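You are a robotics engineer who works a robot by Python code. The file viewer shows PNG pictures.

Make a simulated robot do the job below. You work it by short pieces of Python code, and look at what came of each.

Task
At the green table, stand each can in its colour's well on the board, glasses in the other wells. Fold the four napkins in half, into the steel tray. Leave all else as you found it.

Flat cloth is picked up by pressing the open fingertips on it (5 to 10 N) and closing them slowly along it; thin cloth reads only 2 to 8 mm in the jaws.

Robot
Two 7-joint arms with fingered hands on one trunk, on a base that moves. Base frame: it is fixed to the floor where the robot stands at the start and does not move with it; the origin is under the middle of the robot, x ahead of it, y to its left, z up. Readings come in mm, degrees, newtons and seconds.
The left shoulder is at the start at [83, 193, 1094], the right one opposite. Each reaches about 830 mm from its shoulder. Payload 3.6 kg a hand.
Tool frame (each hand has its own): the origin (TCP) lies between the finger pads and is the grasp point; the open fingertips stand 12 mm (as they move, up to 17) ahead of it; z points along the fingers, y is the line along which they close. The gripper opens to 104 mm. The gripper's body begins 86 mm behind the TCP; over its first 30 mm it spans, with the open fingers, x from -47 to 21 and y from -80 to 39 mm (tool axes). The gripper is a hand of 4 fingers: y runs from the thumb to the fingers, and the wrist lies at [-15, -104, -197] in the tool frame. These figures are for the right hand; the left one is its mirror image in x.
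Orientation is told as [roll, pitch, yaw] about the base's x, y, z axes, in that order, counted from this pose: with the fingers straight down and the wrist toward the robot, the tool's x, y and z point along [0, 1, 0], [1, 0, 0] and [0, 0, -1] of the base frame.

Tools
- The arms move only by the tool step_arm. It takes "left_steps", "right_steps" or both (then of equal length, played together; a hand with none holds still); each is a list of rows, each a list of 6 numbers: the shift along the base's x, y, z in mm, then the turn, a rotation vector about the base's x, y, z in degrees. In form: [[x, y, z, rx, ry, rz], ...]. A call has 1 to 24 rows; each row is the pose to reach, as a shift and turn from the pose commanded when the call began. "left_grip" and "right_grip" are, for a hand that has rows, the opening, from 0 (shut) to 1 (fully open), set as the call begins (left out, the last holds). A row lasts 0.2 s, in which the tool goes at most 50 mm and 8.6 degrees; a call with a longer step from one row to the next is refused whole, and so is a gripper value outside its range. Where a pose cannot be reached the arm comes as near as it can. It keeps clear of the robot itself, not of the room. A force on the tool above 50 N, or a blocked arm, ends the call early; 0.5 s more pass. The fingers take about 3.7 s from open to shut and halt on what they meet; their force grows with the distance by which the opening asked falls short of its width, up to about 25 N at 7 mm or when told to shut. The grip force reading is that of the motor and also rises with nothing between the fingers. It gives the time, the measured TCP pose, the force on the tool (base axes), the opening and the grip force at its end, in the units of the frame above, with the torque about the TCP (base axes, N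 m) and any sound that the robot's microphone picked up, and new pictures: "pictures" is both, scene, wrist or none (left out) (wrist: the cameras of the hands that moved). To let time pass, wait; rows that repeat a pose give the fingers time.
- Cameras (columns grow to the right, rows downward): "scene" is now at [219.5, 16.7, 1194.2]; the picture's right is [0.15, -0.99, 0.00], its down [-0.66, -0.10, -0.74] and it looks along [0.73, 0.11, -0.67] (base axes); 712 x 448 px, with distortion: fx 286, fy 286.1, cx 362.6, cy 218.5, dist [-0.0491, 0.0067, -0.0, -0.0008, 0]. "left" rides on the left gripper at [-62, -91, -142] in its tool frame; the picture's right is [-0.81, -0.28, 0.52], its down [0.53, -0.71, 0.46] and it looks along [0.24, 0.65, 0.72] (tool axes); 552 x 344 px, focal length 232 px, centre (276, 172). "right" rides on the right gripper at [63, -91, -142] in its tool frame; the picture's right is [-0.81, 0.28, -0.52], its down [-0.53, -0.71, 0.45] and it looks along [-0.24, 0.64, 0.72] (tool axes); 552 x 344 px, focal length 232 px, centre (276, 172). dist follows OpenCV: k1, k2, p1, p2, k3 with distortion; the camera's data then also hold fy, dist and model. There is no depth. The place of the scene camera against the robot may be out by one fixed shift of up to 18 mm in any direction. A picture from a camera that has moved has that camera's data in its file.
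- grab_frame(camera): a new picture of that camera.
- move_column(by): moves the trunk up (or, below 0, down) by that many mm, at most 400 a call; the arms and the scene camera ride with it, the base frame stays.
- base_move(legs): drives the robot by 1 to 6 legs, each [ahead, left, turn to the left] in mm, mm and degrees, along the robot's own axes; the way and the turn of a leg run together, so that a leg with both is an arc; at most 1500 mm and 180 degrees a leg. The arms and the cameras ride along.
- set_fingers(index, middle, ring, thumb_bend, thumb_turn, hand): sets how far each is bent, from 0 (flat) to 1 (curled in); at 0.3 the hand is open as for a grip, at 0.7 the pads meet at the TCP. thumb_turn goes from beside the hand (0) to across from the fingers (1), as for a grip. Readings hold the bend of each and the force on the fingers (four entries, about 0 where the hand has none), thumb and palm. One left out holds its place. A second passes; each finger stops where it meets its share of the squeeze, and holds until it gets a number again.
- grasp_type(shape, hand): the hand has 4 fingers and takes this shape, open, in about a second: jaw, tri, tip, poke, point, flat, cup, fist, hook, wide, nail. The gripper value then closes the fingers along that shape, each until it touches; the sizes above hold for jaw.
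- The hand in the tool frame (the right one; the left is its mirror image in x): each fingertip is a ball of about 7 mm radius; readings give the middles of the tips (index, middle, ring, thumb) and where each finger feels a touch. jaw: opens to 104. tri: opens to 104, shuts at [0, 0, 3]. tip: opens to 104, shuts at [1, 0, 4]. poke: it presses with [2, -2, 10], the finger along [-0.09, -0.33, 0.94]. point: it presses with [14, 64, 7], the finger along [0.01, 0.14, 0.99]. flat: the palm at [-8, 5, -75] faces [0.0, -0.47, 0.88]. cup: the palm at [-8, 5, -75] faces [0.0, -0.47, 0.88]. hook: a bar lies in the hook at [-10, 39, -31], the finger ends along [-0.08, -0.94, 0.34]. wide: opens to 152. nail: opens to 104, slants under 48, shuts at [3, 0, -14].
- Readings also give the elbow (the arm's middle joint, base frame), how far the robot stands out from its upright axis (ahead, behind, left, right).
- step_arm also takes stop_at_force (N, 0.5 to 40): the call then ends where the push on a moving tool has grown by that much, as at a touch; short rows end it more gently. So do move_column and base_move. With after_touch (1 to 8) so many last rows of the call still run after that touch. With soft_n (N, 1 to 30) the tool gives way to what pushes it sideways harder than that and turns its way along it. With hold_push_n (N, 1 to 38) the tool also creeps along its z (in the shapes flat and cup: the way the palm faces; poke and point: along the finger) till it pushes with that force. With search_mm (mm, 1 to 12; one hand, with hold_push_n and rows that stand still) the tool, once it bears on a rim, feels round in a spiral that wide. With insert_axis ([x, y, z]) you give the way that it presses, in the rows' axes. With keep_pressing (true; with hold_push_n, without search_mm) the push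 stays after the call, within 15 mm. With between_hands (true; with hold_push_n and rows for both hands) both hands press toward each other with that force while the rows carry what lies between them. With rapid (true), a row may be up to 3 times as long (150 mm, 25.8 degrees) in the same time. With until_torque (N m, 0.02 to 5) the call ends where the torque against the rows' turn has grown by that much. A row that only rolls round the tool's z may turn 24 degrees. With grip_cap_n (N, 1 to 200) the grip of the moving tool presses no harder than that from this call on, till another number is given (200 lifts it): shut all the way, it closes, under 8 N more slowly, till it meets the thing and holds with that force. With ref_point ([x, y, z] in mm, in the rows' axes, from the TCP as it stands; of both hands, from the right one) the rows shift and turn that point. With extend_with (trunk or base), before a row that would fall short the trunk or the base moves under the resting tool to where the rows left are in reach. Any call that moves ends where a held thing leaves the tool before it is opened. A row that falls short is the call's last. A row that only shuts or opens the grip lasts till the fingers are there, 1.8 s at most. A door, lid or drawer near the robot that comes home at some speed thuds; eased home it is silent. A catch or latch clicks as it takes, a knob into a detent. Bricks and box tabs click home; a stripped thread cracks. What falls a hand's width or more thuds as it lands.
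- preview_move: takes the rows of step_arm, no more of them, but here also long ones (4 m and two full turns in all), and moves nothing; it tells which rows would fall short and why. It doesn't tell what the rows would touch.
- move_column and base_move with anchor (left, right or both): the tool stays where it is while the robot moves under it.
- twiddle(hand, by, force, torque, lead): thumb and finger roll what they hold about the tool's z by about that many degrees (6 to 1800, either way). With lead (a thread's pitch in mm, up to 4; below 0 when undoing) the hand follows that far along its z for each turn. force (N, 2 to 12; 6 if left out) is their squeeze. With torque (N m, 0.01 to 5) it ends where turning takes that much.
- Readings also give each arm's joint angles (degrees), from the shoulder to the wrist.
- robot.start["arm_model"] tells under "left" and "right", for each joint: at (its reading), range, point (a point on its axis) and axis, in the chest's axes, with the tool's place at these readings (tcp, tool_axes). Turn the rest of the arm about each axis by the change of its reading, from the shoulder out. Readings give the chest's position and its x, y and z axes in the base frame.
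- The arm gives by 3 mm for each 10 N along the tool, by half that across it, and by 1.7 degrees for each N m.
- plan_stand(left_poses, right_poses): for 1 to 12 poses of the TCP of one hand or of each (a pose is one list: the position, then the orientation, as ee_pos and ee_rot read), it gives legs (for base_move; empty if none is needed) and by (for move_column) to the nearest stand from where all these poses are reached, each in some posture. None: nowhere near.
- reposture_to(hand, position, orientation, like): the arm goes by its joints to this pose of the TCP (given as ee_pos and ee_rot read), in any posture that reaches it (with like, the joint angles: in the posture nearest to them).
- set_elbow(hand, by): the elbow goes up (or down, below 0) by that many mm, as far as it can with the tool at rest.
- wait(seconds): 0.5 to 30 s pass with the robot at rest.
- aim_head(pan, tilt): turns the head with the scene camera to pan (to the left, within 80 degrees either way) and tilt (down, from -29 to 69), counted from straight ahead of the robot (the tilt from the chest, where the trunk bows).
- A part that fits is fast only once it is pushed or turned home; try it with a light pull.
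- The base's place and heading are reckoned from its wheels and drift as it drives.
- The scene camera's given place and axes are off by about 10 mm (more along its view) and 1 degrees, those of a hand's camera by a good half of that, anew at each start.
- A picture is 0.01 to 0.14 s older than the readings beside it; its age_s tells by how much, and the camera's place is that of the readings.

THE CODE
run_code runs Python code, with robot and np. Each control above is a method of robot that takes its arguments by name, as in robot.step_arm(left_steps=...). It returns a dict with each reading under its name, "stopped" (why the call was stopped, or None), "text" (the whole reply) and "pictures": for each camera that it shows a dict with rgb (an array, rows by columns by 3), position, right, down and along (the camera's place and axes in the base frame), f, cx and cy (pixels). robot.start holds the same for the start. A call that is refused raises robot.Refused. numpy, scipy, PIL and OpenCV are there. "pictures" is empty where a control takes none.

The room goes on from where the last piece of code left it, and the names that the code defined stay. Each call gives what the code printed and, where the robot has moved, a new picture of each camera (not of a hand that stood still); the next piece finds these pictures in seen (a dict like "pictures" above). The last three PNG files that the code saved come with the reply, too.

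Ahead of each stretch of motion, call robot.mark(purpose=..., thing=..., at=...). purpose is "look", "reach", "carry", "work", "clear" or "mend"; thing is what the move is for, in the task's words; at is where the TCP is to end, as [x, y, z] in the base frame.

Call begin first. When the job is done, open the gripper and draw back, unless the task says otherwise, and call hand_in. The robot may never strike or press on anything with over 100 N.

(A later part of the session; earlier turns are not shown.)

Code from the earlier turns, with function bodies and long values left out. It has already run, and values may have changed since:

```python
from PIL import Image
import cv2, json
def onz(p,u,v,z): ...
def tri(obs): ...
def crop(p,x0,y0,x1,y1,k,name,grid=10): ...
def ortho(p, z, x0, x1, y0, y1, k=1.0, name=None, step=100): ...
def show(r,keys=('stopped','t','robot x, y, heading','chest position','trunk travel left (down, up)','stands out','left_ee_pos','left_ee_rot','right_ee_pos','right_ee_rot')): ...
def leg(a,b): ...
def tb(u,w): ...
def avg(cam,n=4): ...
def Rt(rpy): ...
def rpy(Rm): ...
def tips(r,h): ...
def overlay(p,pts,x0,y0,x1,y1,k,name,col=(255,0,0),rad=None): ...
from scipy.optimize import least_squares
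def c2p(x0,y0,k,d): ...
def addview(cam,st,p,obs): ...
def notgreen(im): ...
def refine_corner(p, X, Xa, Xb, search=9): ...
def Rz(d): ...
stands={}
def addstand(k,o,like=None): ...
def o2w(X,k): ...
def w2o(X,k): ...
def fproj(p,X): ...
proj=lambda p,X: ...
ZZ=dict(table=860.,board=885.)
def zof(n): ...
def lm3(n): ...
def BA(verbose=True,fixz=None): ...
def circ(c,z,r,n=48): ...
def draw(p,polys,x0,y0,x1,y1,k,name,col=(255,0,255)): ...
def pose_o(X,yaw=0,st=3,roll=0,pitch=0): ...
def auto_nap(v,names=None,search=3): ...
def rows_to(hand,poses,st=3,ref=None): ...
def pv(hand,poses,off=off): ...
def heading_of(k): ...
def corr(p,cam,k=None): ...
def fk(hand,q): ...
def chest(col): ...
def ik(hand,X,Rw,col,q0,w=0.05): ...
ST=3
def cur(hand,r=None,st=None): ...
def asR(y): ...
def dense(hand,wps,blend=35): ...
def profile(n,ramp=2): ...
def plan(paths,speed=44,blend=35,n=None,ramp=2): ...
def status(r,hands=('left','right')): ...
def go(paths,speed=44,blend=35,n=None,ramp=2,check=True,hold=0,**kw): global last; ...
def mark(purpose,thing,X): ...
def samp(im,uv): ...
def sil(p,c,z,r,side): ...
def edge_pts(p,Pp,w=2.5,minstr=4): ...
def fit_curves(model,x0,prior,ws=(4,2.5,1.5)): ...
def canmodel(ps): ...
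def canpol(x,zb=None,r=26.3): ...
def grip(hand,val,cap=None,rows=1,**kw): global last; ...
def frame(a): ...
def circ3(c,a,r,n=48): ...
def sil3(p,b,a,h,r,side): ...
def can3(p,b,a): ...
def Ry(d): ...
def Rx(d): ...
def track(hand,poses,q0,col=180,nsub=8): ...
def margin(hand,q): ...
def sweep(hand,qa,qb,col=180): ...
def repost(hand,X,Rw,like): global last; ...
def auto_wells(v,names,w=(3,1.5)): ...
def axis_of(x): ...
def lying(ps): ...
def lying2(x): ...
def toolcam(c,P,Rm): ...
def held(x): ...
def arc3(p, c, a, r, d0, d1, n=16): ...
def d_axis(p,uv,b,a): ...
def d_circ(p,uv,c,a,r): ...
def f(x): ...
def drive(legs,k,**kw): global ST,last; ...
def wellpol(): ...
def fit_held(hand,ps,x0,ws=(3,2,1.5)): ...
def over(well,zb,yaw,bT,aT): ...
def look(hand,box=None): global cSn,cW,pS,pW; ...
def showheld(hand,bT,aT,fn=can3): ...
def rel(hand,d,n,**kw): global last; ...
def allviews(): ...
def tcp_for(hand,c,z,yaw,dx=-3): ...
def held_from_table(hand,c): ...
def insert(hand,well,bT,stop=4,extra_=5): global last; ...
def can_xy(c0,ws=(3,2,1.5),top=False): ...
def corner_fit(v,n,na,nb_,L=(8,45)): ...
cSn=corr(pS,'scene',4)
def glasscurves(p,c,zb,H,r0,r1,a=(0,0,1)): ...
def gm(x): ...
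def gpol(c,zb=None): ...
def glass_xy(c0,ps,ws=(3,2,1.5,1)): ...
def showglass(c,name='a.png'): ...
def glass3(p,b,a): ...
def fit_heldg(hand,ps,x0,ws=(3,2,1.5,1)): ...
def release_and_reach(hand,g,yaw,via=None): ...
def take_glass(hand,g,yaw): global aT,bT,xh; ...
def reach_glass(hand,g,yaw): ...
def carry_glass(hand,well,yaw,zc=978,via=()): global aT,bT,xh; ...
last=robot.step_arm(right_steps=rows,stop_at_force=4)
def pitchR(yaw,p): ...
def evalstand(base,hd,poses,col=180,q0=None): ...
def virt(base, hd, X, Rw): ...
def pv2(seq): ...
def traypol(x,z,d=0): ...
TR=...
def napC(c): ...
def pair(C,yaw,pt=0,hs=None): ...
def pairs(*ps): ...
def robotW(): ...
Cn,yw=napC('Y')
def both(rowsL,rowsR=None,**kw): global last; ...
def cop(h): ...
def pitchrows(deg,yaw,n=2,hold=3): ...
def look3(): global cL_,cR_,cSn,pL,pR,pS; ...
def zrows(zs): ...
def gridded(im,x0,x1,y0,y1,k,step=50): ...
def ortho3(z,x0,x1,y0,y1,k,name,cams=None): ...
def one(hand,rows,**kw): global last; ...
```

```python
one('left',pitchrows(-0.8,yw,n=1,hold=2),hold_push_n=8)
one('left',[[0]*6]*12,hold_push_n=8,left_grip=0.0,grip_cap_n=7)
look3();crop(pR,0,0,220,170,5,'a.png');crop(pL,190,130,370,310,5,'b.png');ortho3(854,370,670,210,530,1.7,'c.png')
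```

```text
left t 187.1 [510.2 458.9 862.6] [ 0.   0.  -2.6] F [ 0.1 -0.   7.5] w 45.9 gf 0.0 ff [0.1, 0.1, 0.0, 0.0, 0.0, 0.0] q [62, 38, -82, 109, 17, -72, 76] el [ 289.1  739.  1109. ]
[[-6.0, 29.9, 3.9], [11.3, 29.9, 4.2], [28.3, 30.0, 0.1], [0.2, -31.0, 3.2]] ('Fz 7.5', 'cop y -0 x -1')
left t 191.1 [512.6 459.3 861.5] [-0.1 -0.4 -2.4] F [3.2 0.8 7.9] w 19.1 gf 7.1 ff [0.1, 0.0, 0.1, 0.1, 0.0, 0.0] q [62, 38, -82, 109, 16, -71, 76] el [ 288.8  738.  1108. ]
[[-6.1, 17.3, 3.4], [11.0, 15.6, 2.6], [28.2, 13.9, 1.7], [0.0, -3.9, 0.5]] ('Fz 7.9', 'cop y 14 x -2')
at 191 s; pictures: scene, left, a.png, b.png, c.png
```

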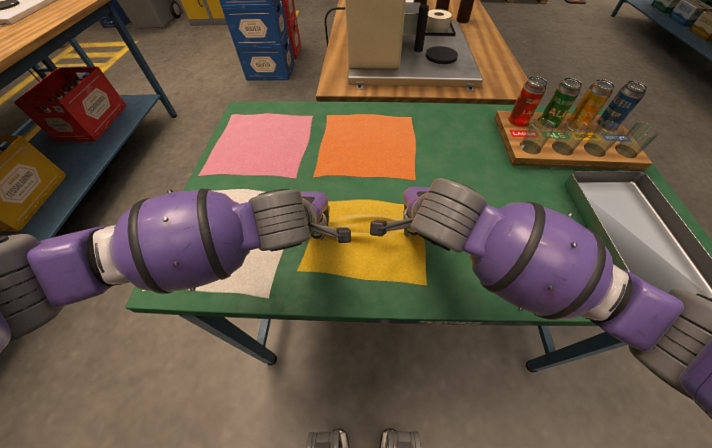

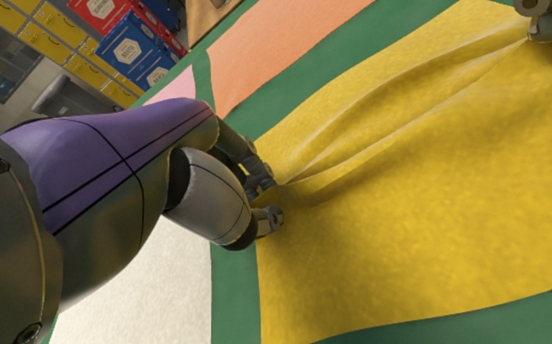

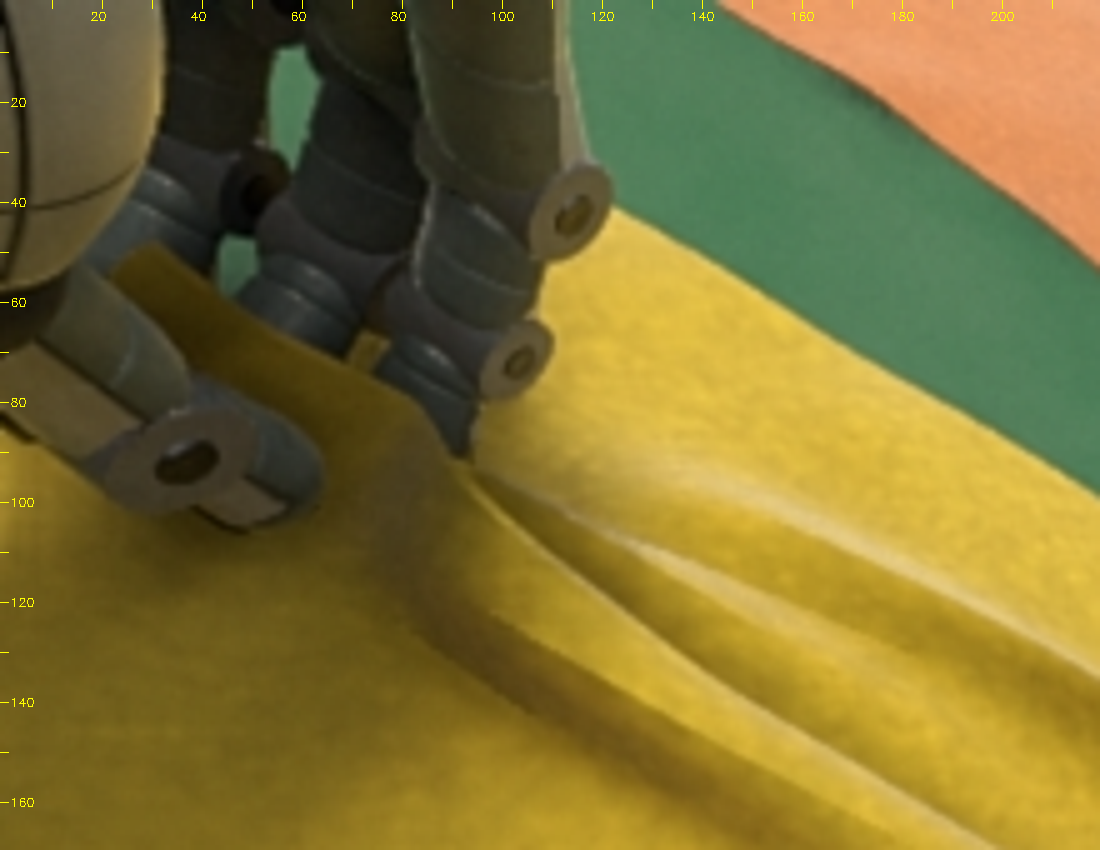

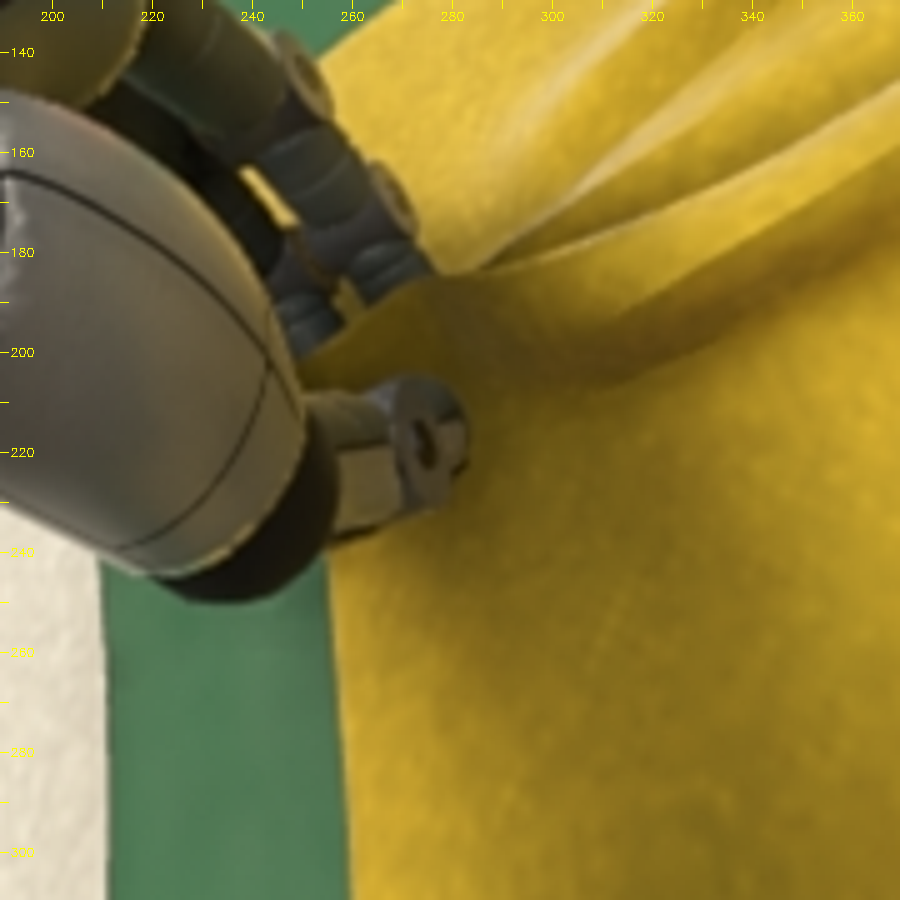

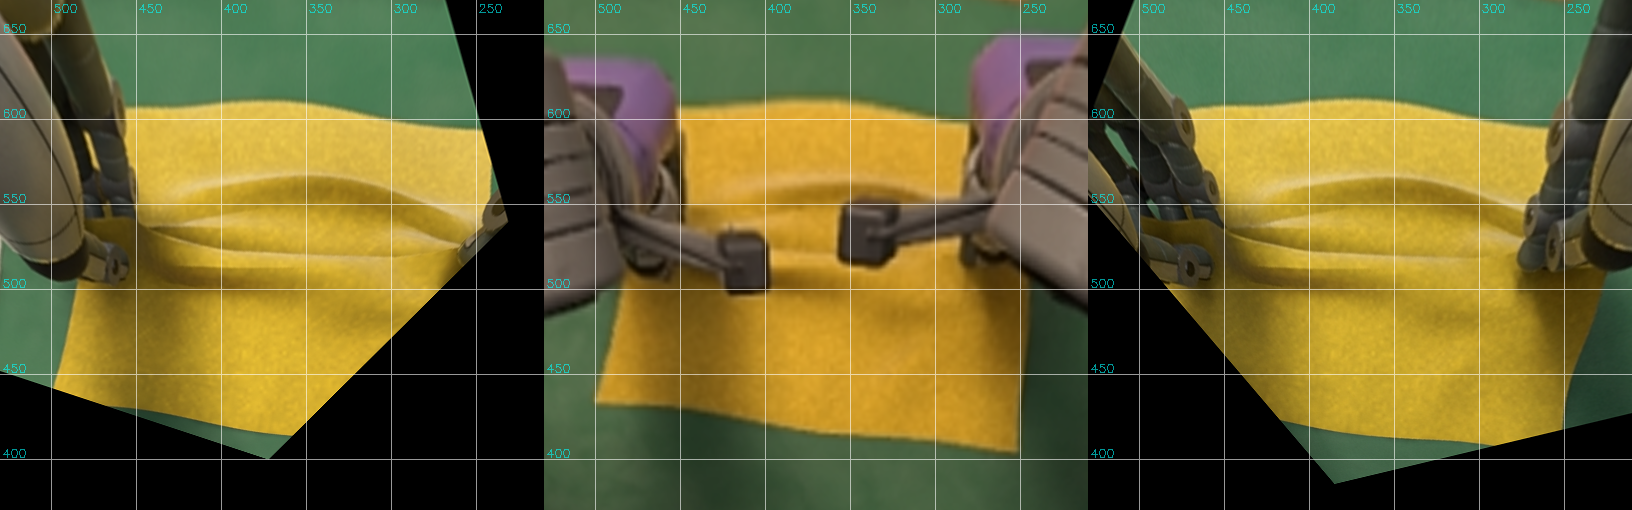

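```python
one('left',[[0,0,z,0,0,0] for z in (1,2,2.5,3,3,3,3)],left_grip=0.0,grip_cap_n=12)
crop(avg('right'),0,0,220,170,5,'a.png')
pl_,_=cur('left');pr_,_=cur('right')
go({'left':[([pl_[0]-4,pl_[1]+1,pr_[2]],None)]},n=3)
look3();crop(pR,0,0,220,170,5,'b.png');crop(pL,190,0,552,310,3,'c.png');print(last['left_fingertips'])
```

```text
left t 192.6 [511.1 459.3 861.7] [ 0.   0.  -2.5] F [ 1.8 -0.1  4.1] w 14.5 gf 12.0 ff [0.1, 0.0, 0.1, 0.0, 0.1, 0.1] q [62, 38, -81, 109, 17, -72, 76] el [ 288.8  738.  1108. ]
[[-5.4, 16.8, 3.0], [11.5, 13.3, 3.6], [28.3, 12.2, 1.4], [-1.1, -1.3, -0.9]] ('Fz 4.1', 'cop y 12 x -1')
left t 193.7 [505.7 461.5 889. ] [ 0.1  0.3 -2.4] F [ 0.2 -0.2 -0.2] w 12.2 gf 11.9 ff [0.1, 0.0, 0.1, 0.0, 0.1, 0.0] q [64, 40, -80, 114, 20, -76, 75] el [ 291.   745.7 1117. ]
[[-5.3, 15.2, 3.2], [11.5, 13.3, 3.6], [28.3, 12.2, 1.4], [-1.1, 0.3, -0.1]]
at 194 s; pictures: scene, left, a.png, b.png, c.png
```

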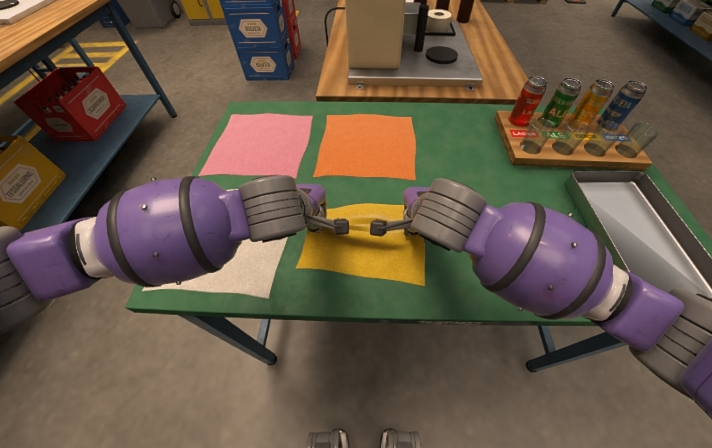

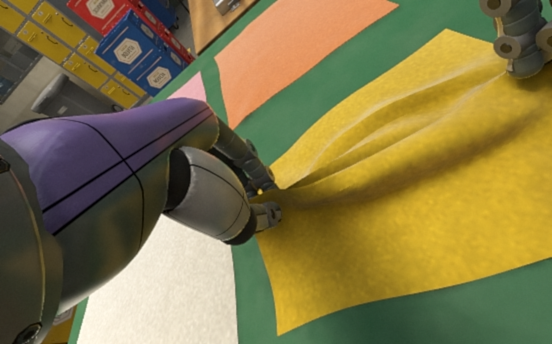

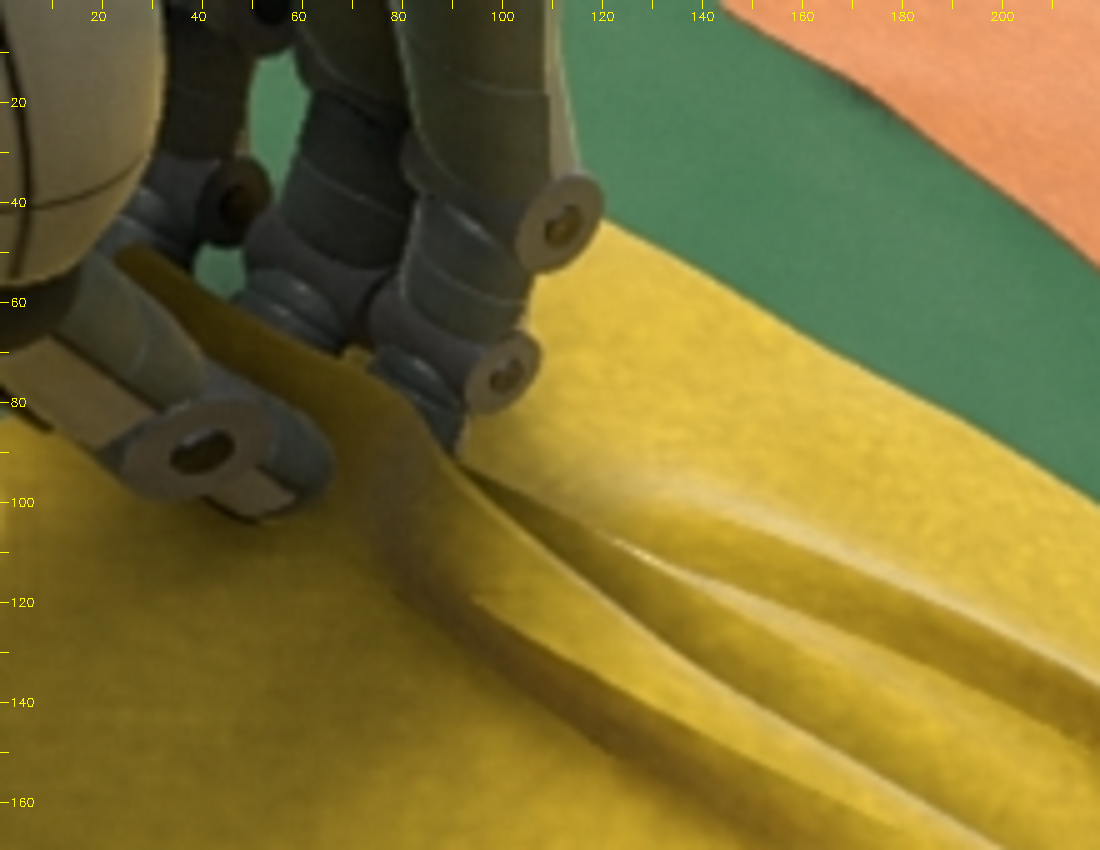

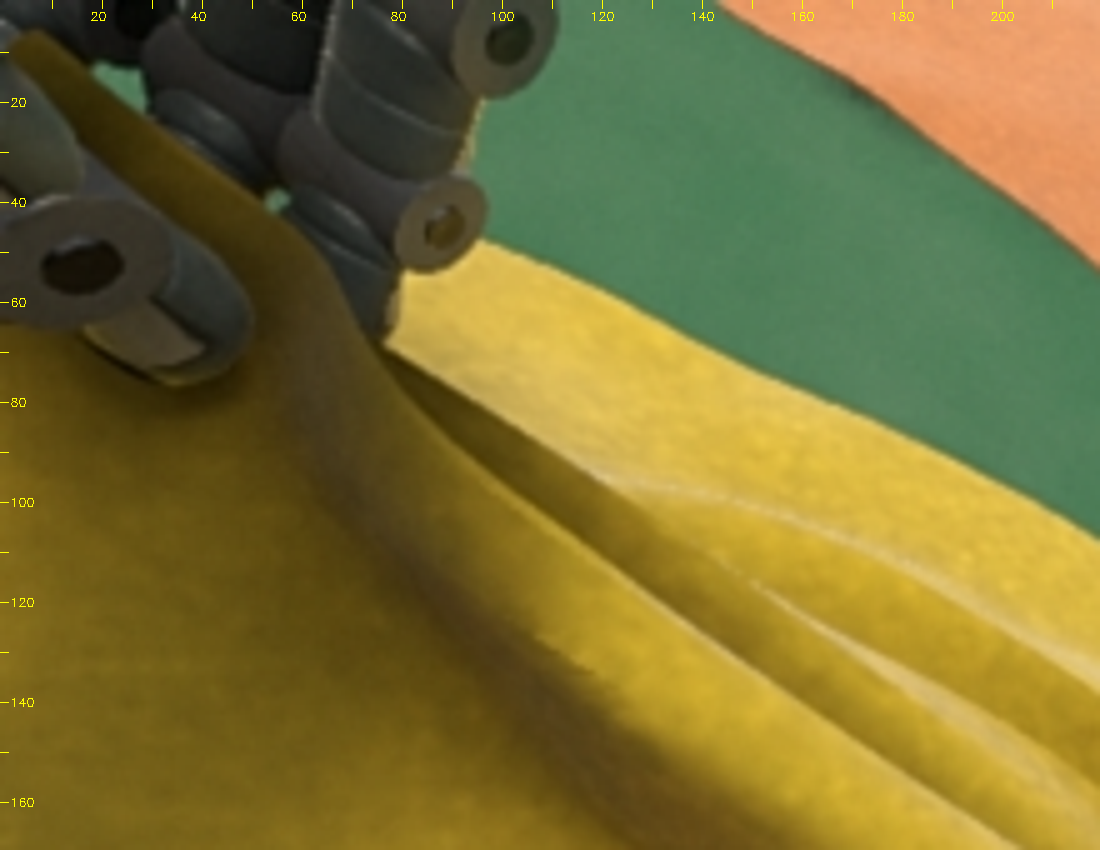

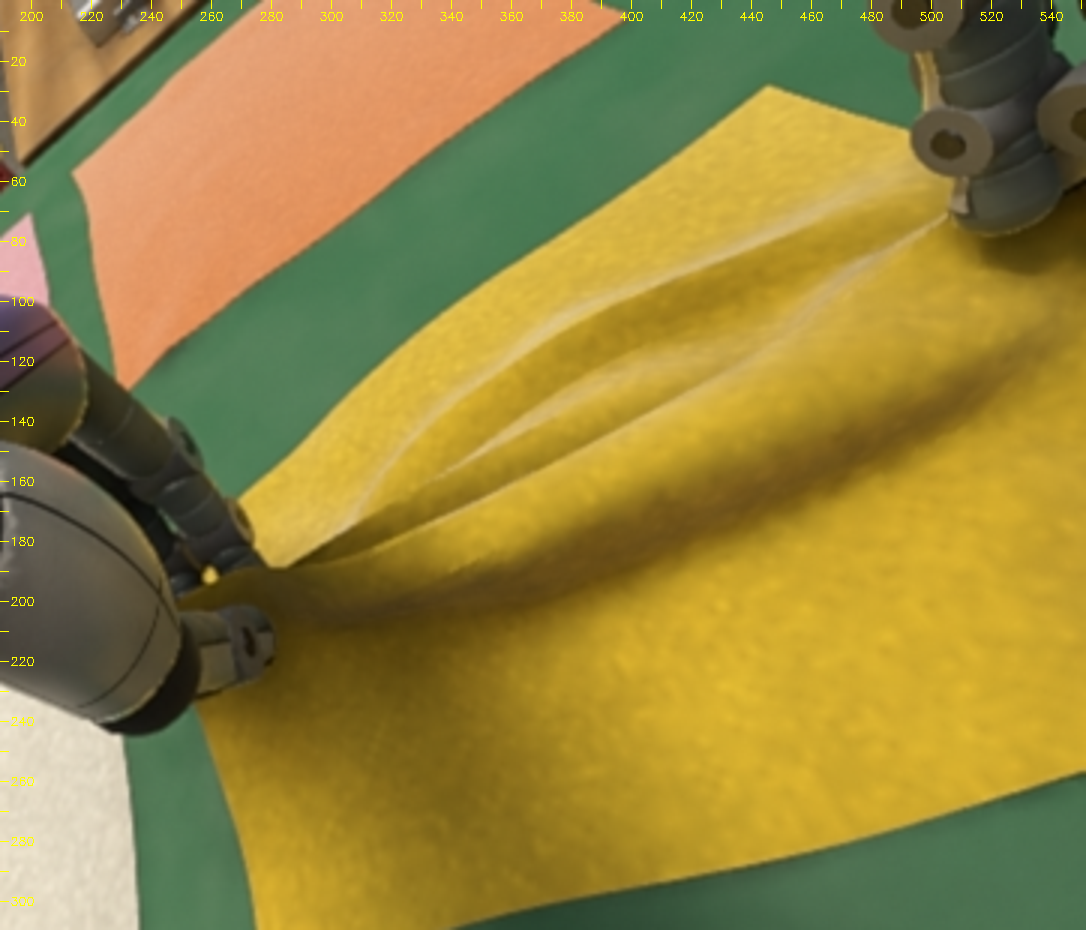

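```python
mark('work','yellow napkin',cur('right')[0]+[0,0,125])
pl_,_=cur('left');pr_,_=cur('right')
go({'left':[([pl_[0]-3,pl_[1],1015],None)],'right':[([pr_[0]+2,pr_[1],1015],None)]},speed=18)
look3();crop(pS,250,130,480,320,5,'a.png');print(last['left_fingertips'],last['right_fingertips'])
```

```text
left t 196.3 [ 502.9  460.9 1014.8] [ 0.1  0.3 -2.5] F [ 0.2 -0.2 -0.1] w 10.2 gf 11.6 ff [0.1, 0.0, 0.0, 0.0, 0.0, 0.1] q [76, 41, -72, 126, 36, -90, 73] el [ 317.2  753.9 1169. ]
right t 196.3 [ 500.7  281.9 1014.5] [ 0.1 -0.3 -2.9] F [ 0.1  0.2 -0.7] w 0.0 gf 17.3 ff [0.0, 0.0, 0.0, 0.1, 0.0, 0.0] q [56, 34, -50, 127, 24, -103, 62] el [ 292.4   28.7 1091. ]
[[-5.3, 15.2, 3.2], [9.7, 12.6, 3.8], [28.2, 10.1, 1.1], [-1.0, -0.5, 0.4]] [[6.3, -3.0, 2.4], [-11.3, 9.4, 3.4], [-26.8, -0.2, 1.1], [-4.2, -0.9, -0.3]]
at 197 s; pictures: scene, right, left, a.png
```

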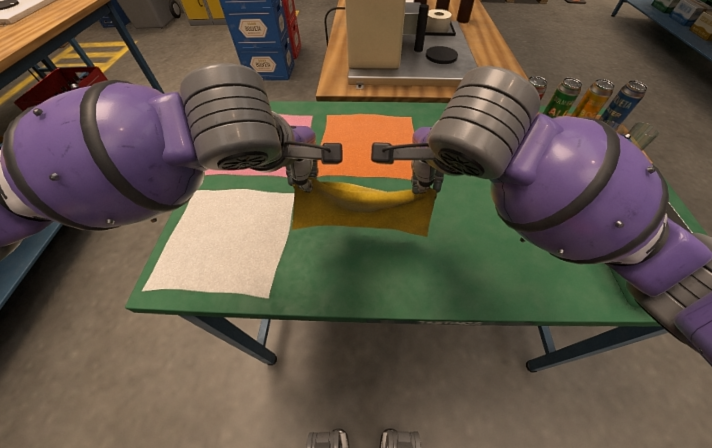

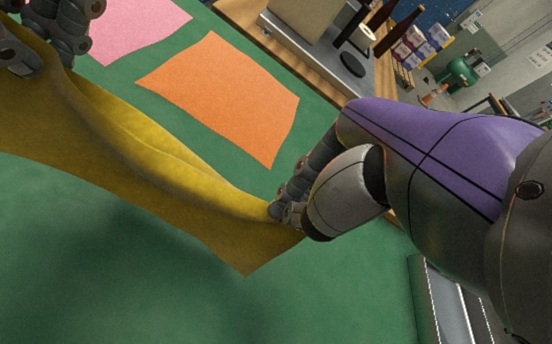

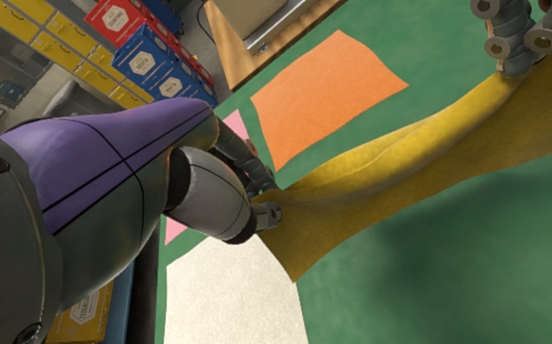

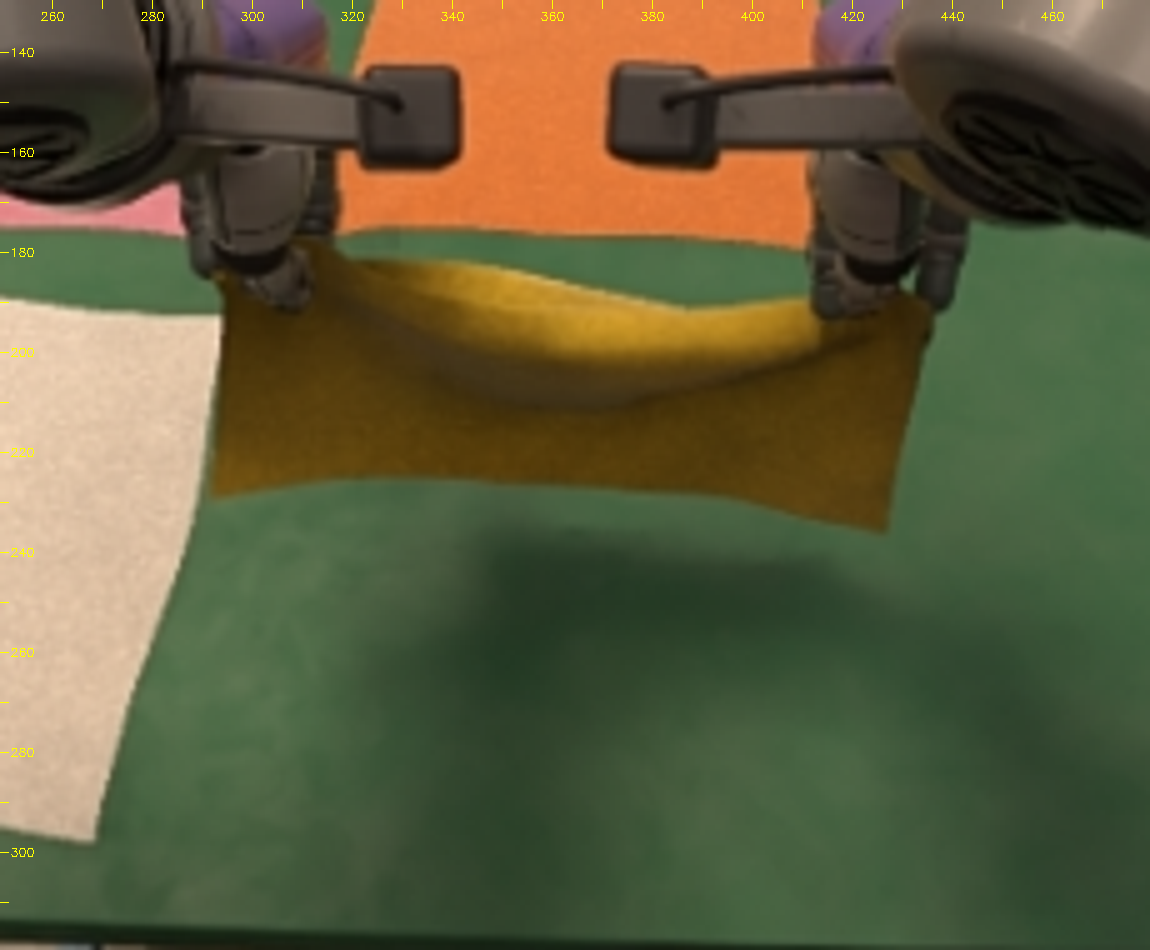

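```python
print(tri([(cSn,291.5,228.7),(cL_,293.5,283.5)]),tri([(cSn,427,236),(cR_,246,277.5)]))
crop(pL,230,30,552,300,4,'a.png');crop(pR,0,20,330,300,4,'b.png')
```

```text
(array([473.5, 496.4, 941.3]), [0.4, 0.4]) (array([471. , 254.8, 919.9]), [0.5, 0.5])
at 197 s; pictures: a.png, b.png
```

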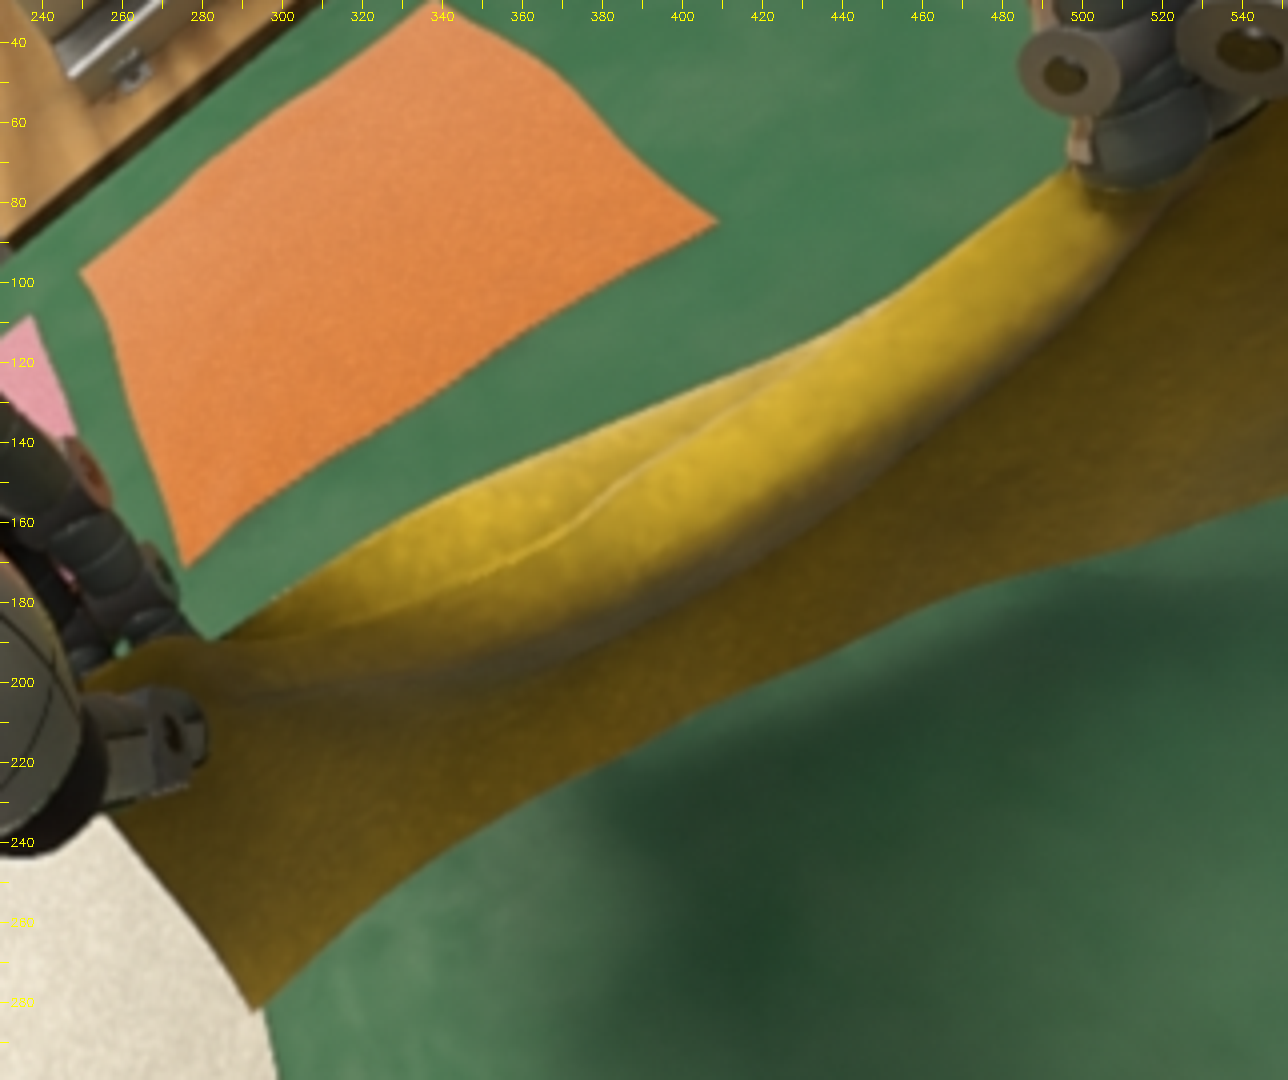

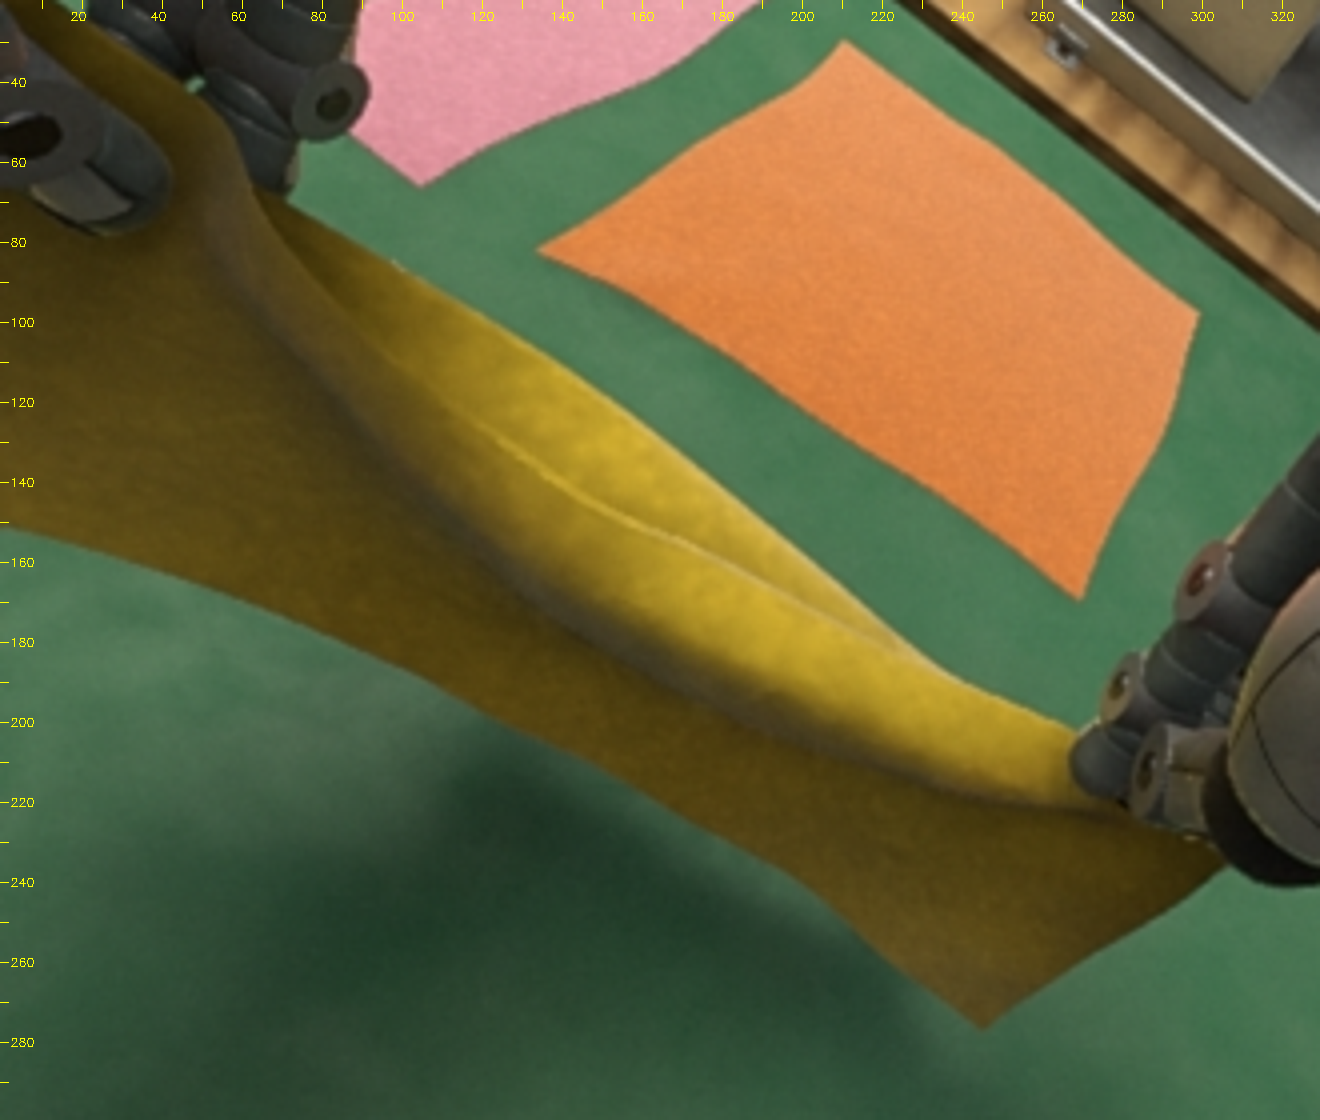

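```python
mark('carry','yellow napkin',[419,-180,880])
drive([leg(robotW(),[140,200,-70])],6)
look3()
```

```text
robot in W [138.3 198. ] heading -67.97004884007957
left t 200.2 [ 383.2 -176.6 1014.9] [  0.1   0.3 -70.6] F [-0.  -0.1 -0.2] w 10.2 gf 12.2 ff [0.1, 0.0, 0.1, 0.0, 0.0, 0.0] q [76, 41, -72, 126, 36, -91, 73] el [ 586.7  104.  1169. ]
right t 200.2 [ 216.4 -241.3 1014.2] [  0.2  -0.3 -71. ] F [ 0.1 -0.1 -0.4] w 0.0 gf 18.0 ff [0.1, 0.0, 0.1, 0.0, 0.0, 0.1] q [56, 34, -50, 127, 24, -103, 62] el [ -96.1 -141.7 1091. ]
at 201 s; pictures: scene, right, left
```

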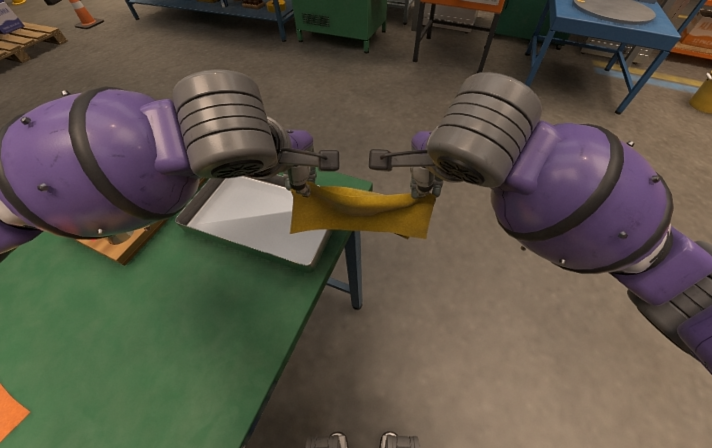

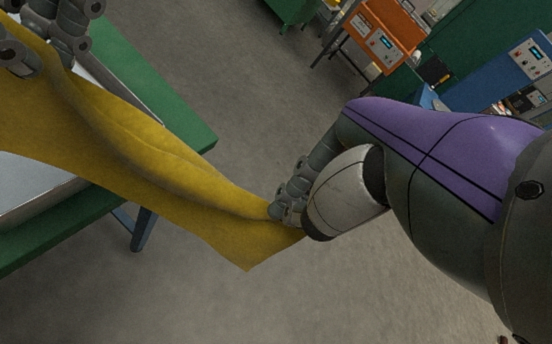

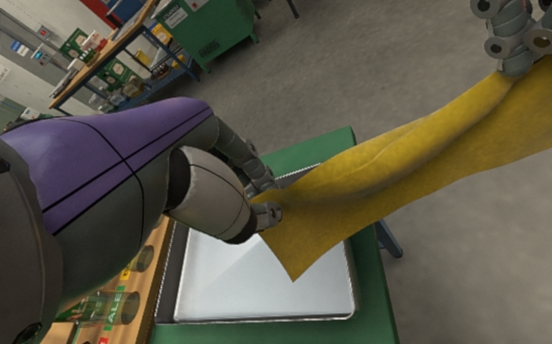

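```python
# table edges from earlier registered views
def tedges(x,z=None):
    z=ZZ['table'];c=np.array([x[0],x[1],z]);Rr=Rz(x[2])
    return [c+np.array([[0,t,0] for t in np.linspace(15,420,30)])@Rr.T,c+np.array([[t,0,0] for t in np.linspace(15,300,24)])@Rr.T]
V=allviews()
TE,e=fit_curves(lambda x:[(V[k],Pp) for k in ('S10',) for Pp in tedges(x)],[*onz(V['S10'],596,403,ZZ['table'])[:2],-1.5],np.array([10,10,3.]),ws=(3,2,1.5));print(TE,e)
def register(curves,ws=(8,5,3,2,1.5)):
    x0=stands[ST]['x'].copy()
    def m(x):
        stands[ST]['x']=np.array(x);cs={k:corr(p,k,ST) for k,p in (('scene',pS),('left',pL),('right',pR))}
        return [(cs[k],Pp) for k,Pp in curves]
    x,e=fit_curves(m,x0,np.array([30,30,3.]),ws=ws);stands[ST]['x']=x;print('stand shift',x-x0,round(e,2))
    global cSn,cL_,cR_
    cSn,cL_,cR_=corr(pS,'scene',ST),corr(pL,'left',ST),corr(pR,'right',ST)
def scenepol(): return traypol(TR,TR[5])+tedges(TE)+[[lm3(n) for n in ('bFR','bFL','bBL')]]
tp=traypol(TR,TR[5]);te=tedges(TE)
register([('scene',tp[0]),('scene',te[0][10:]),('left',tp[0]),('left',tp[3][6:]),('left',te[1][:10]),('left',te[0][:4])])
draw(cSn,scenepol(),60,150,420,400,3,'a.png');draw(cL_,scenepol(),100,100,420,344,3,'b.png');print(robotW());status(last)
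```

```text
[ 321.3 -383.4   -1.8] 0.25541256224122
stand shift [-2.7 -9.  -0.3] 0.48
[np.float64(135.58819681225486), np.float64(188.99014475252957), np.float64(-68.2475239106395)]
left t 200.2 [ 378.7 -186.8 1014.9] [  0.1   0.3 -70.8] F [-0.  -0.1 -0.2] w 10.2 gf 12.2 ff [0.1, 0.0, 0.1, 0.0, 0.0, 0.0] q [76, 41, -72, 126, 36, -91, 73] el [ 583.5   92.8 1169. ]
right t 200.2 [ 211.6 -250.7 1014.2] [  0.2  -0.3 -71.2] F [ 0.1 -0.1 -0.4] w 0.0 gf 18.0 ff [0.1, 0.0, 0.1, 0.0, 0.0, 0.1] q [56, 34, -50, 127, 24, -103, 62] el [-100.4 -149.6 1091. ]
at 201 s; pictures: a.png, b.png
```

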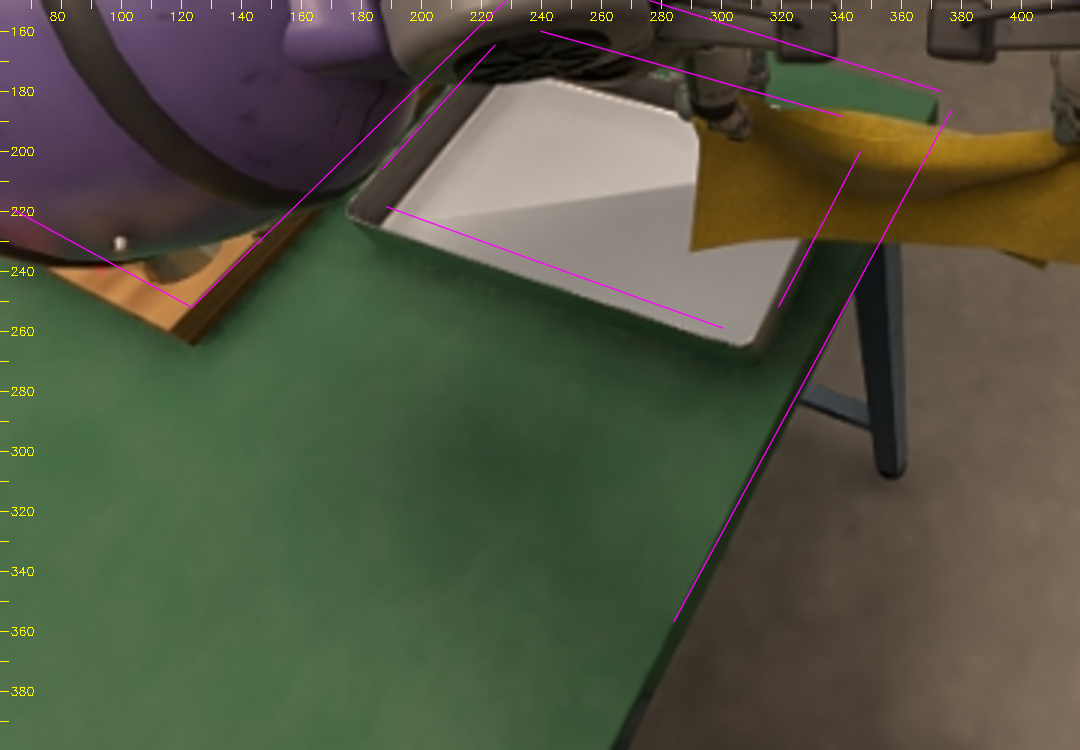

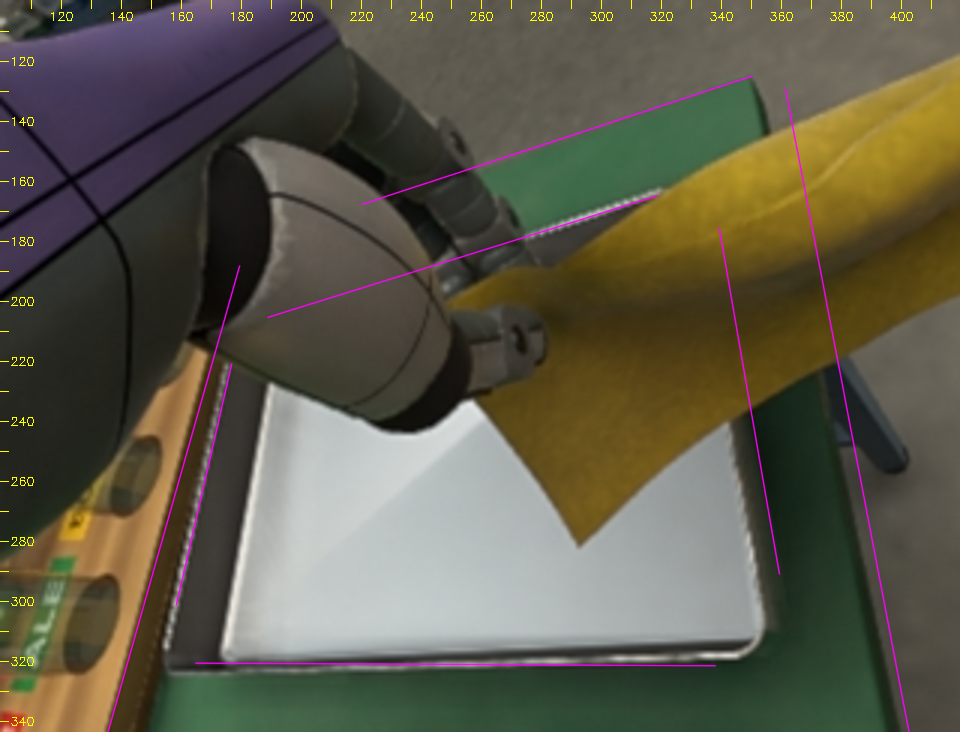

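```python
def regpts(obs):
    def f(x):
        stands[ST]['x']=np.array(x);cs={k:corr(p,k,ST) for k,p in (('scene',pS),('left',pL),('right',pR))}
        return np.concatenate([proj(cs[k],X)[0]-uv for k,X,uv in obs])
    x0=stands[ST]['x0'].copy();so=least_squares(f,x0);f(so.x);print('shift',so.x-x0,so.fun)
tFR=np.array([TE[0],TE[1],ZZ['table']])
regpts([('scene',lm3('bFL'),(116.8,259.8)),('scene',tFR,(371.8,182.8)),('left',tFR,(350.2,125.5)),('scene',lm3('nO_FR'),(29,412))])
register([('scene',tp[0]),('scene',te[0][10:]),('left',tp[0]),('left',tp[3][6:]),('left',te[1][:10]),('left',tp[2][5:])],ws=(2,1.5))
draw(cSn,scenepol(),60,150,420,400,3,'a.png');draw(cL_,scenepol(),100,100,420,344,3,'b.png');print(robotW());status(last)
```

```text
shift [ 3.7 -7.  -2.4] [-1.6  0.2  0.5 -1.3  0.6  1.7  1.5 -0.4]
stand shift [-0.2 -2.4  0.1] 0.11
[np.float64(141.80581910207675), np.float64(188.50318146603712), np.float64(-70.32760726478402)]
left t 200.2 [ 371.1 -195.8 1014.9] [  0.1   0.3 -72.9] F [-0.  -0.1 -0.2] w 10.2 gf 12.2 ff [0.1, 0.0, 0.1, 0.0, 0.0, 0.0] q [76, 41, -72, 126, 36, -91, 73] el [ 585.9   76.1 1169. ]
right t 200.2 [ 201.8 -253.7 1014.2] [  0.2  -0.3 -73.3] F [ 0.1 -0.1 -0.4] w 0.0 gf 18.0 ff [0.1, 0.0, 0.1, 0.0, 0.0, 0.1] q [56, 34, -50, 127, 24, -103, 62] el [-106.3 -141.3 1091. ]
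at 201 s; pictures: a.png, b.png
```

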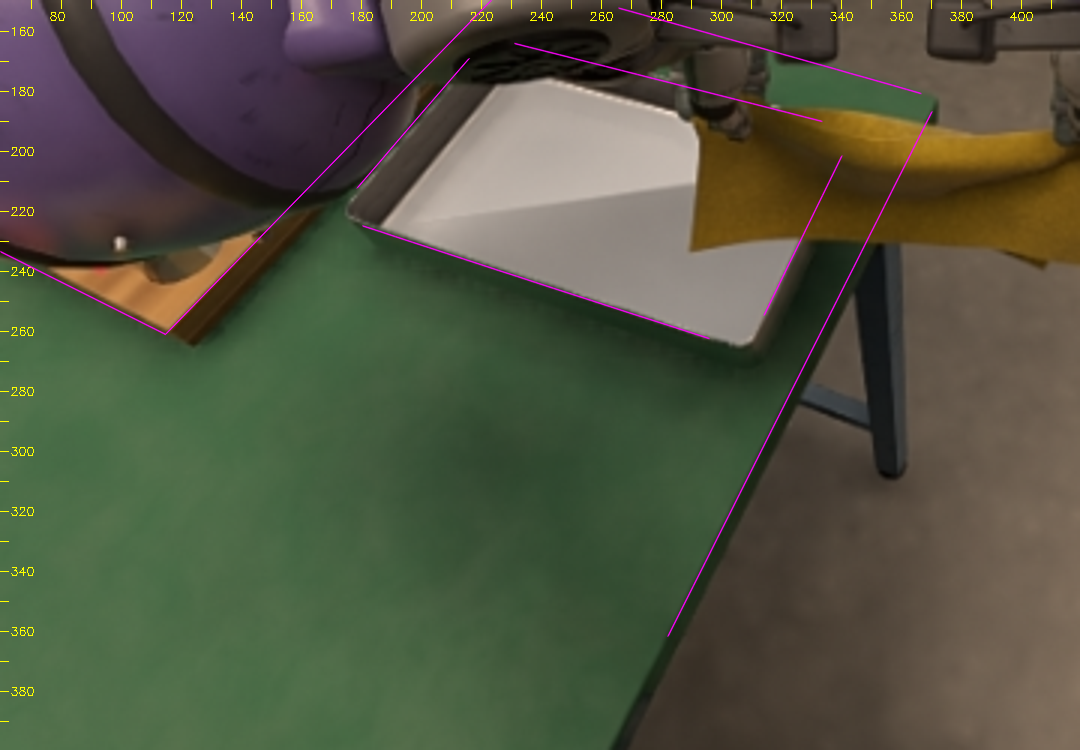

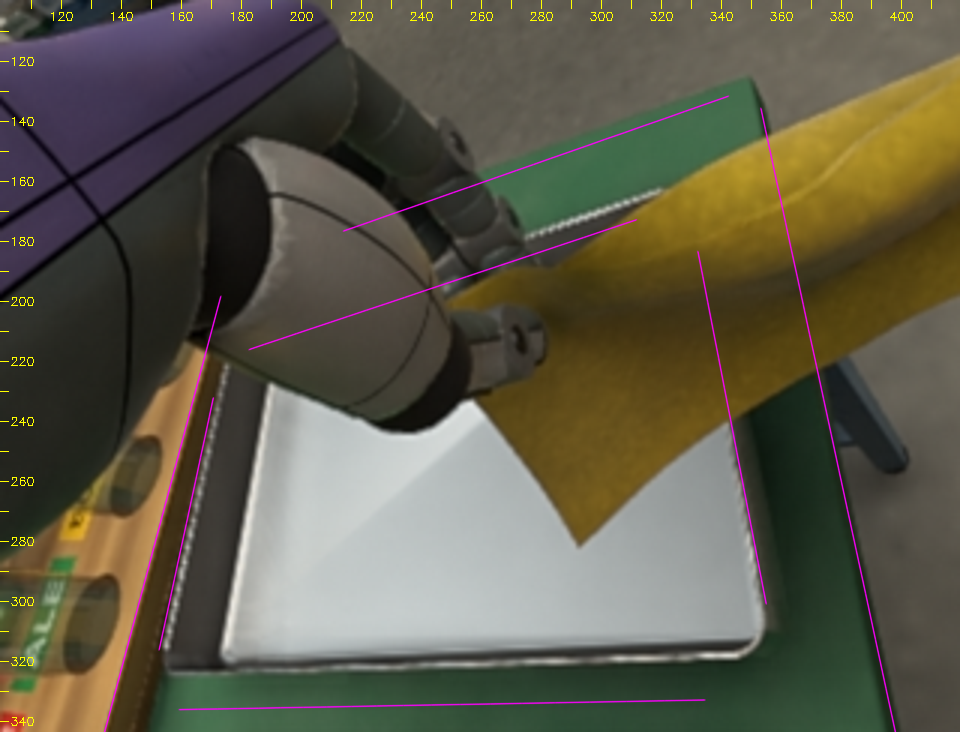

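```python
old=(pS,pL,pR);look3()
np.set_printoptions(precision=2)
for a,b in zip(old,(pS,pL,pR)): print(a['position'],b['position'],a['along']*100,b['along']*100,np.abs(a['rgb'].astype(int)-b['rgb']).mean())
print(last['head pan, tilt'],last['chest position'],last['chest axes'],last['robot x, y, heading'])
T=np.vstack([o2w(tips(last,h),ST) for h in ('left','right')])
draw(cSn,scenepol()+[circ3(t,t-cSn['position'],7) for t in T],160,140,460,280,4,'a.png');draw(cR_,scenepol(),0,60,300,300,3,'b.png')
np.set_printoptions(precision=1)
```

```text
[1380.4 -271.  1367.3] [1380.8 -271.2 1367.3] [ 46.36  36.28 -80.83] [ 46.36  36.28 -80.84] 0.49163677936062067
[1535.2 -118.3 1156.3] [1535.2 -118.3 1156.3] [ 38.28  57.   -72.7 ] [ 38.28  57.   -72.7 ] 1.2193310442646894
[1568.6 -159.7 1155.8] [1568.6 -159.7 1155.8] [ 67.1   17.12 -72.15] [ 67.1   17.12 -72.15] 1.6750628440624649
[0.0, 53.9] [1286.7, -345.6, 1286.5] [[0.7633, 0.5954, -0.2507], [-0.615, 0.7886, 0.0004], [0.1979, 0.1539, 0.9681]] [1278.6, -353.1, 37.7]
at 201 s; pictures: a.png, b.png
```

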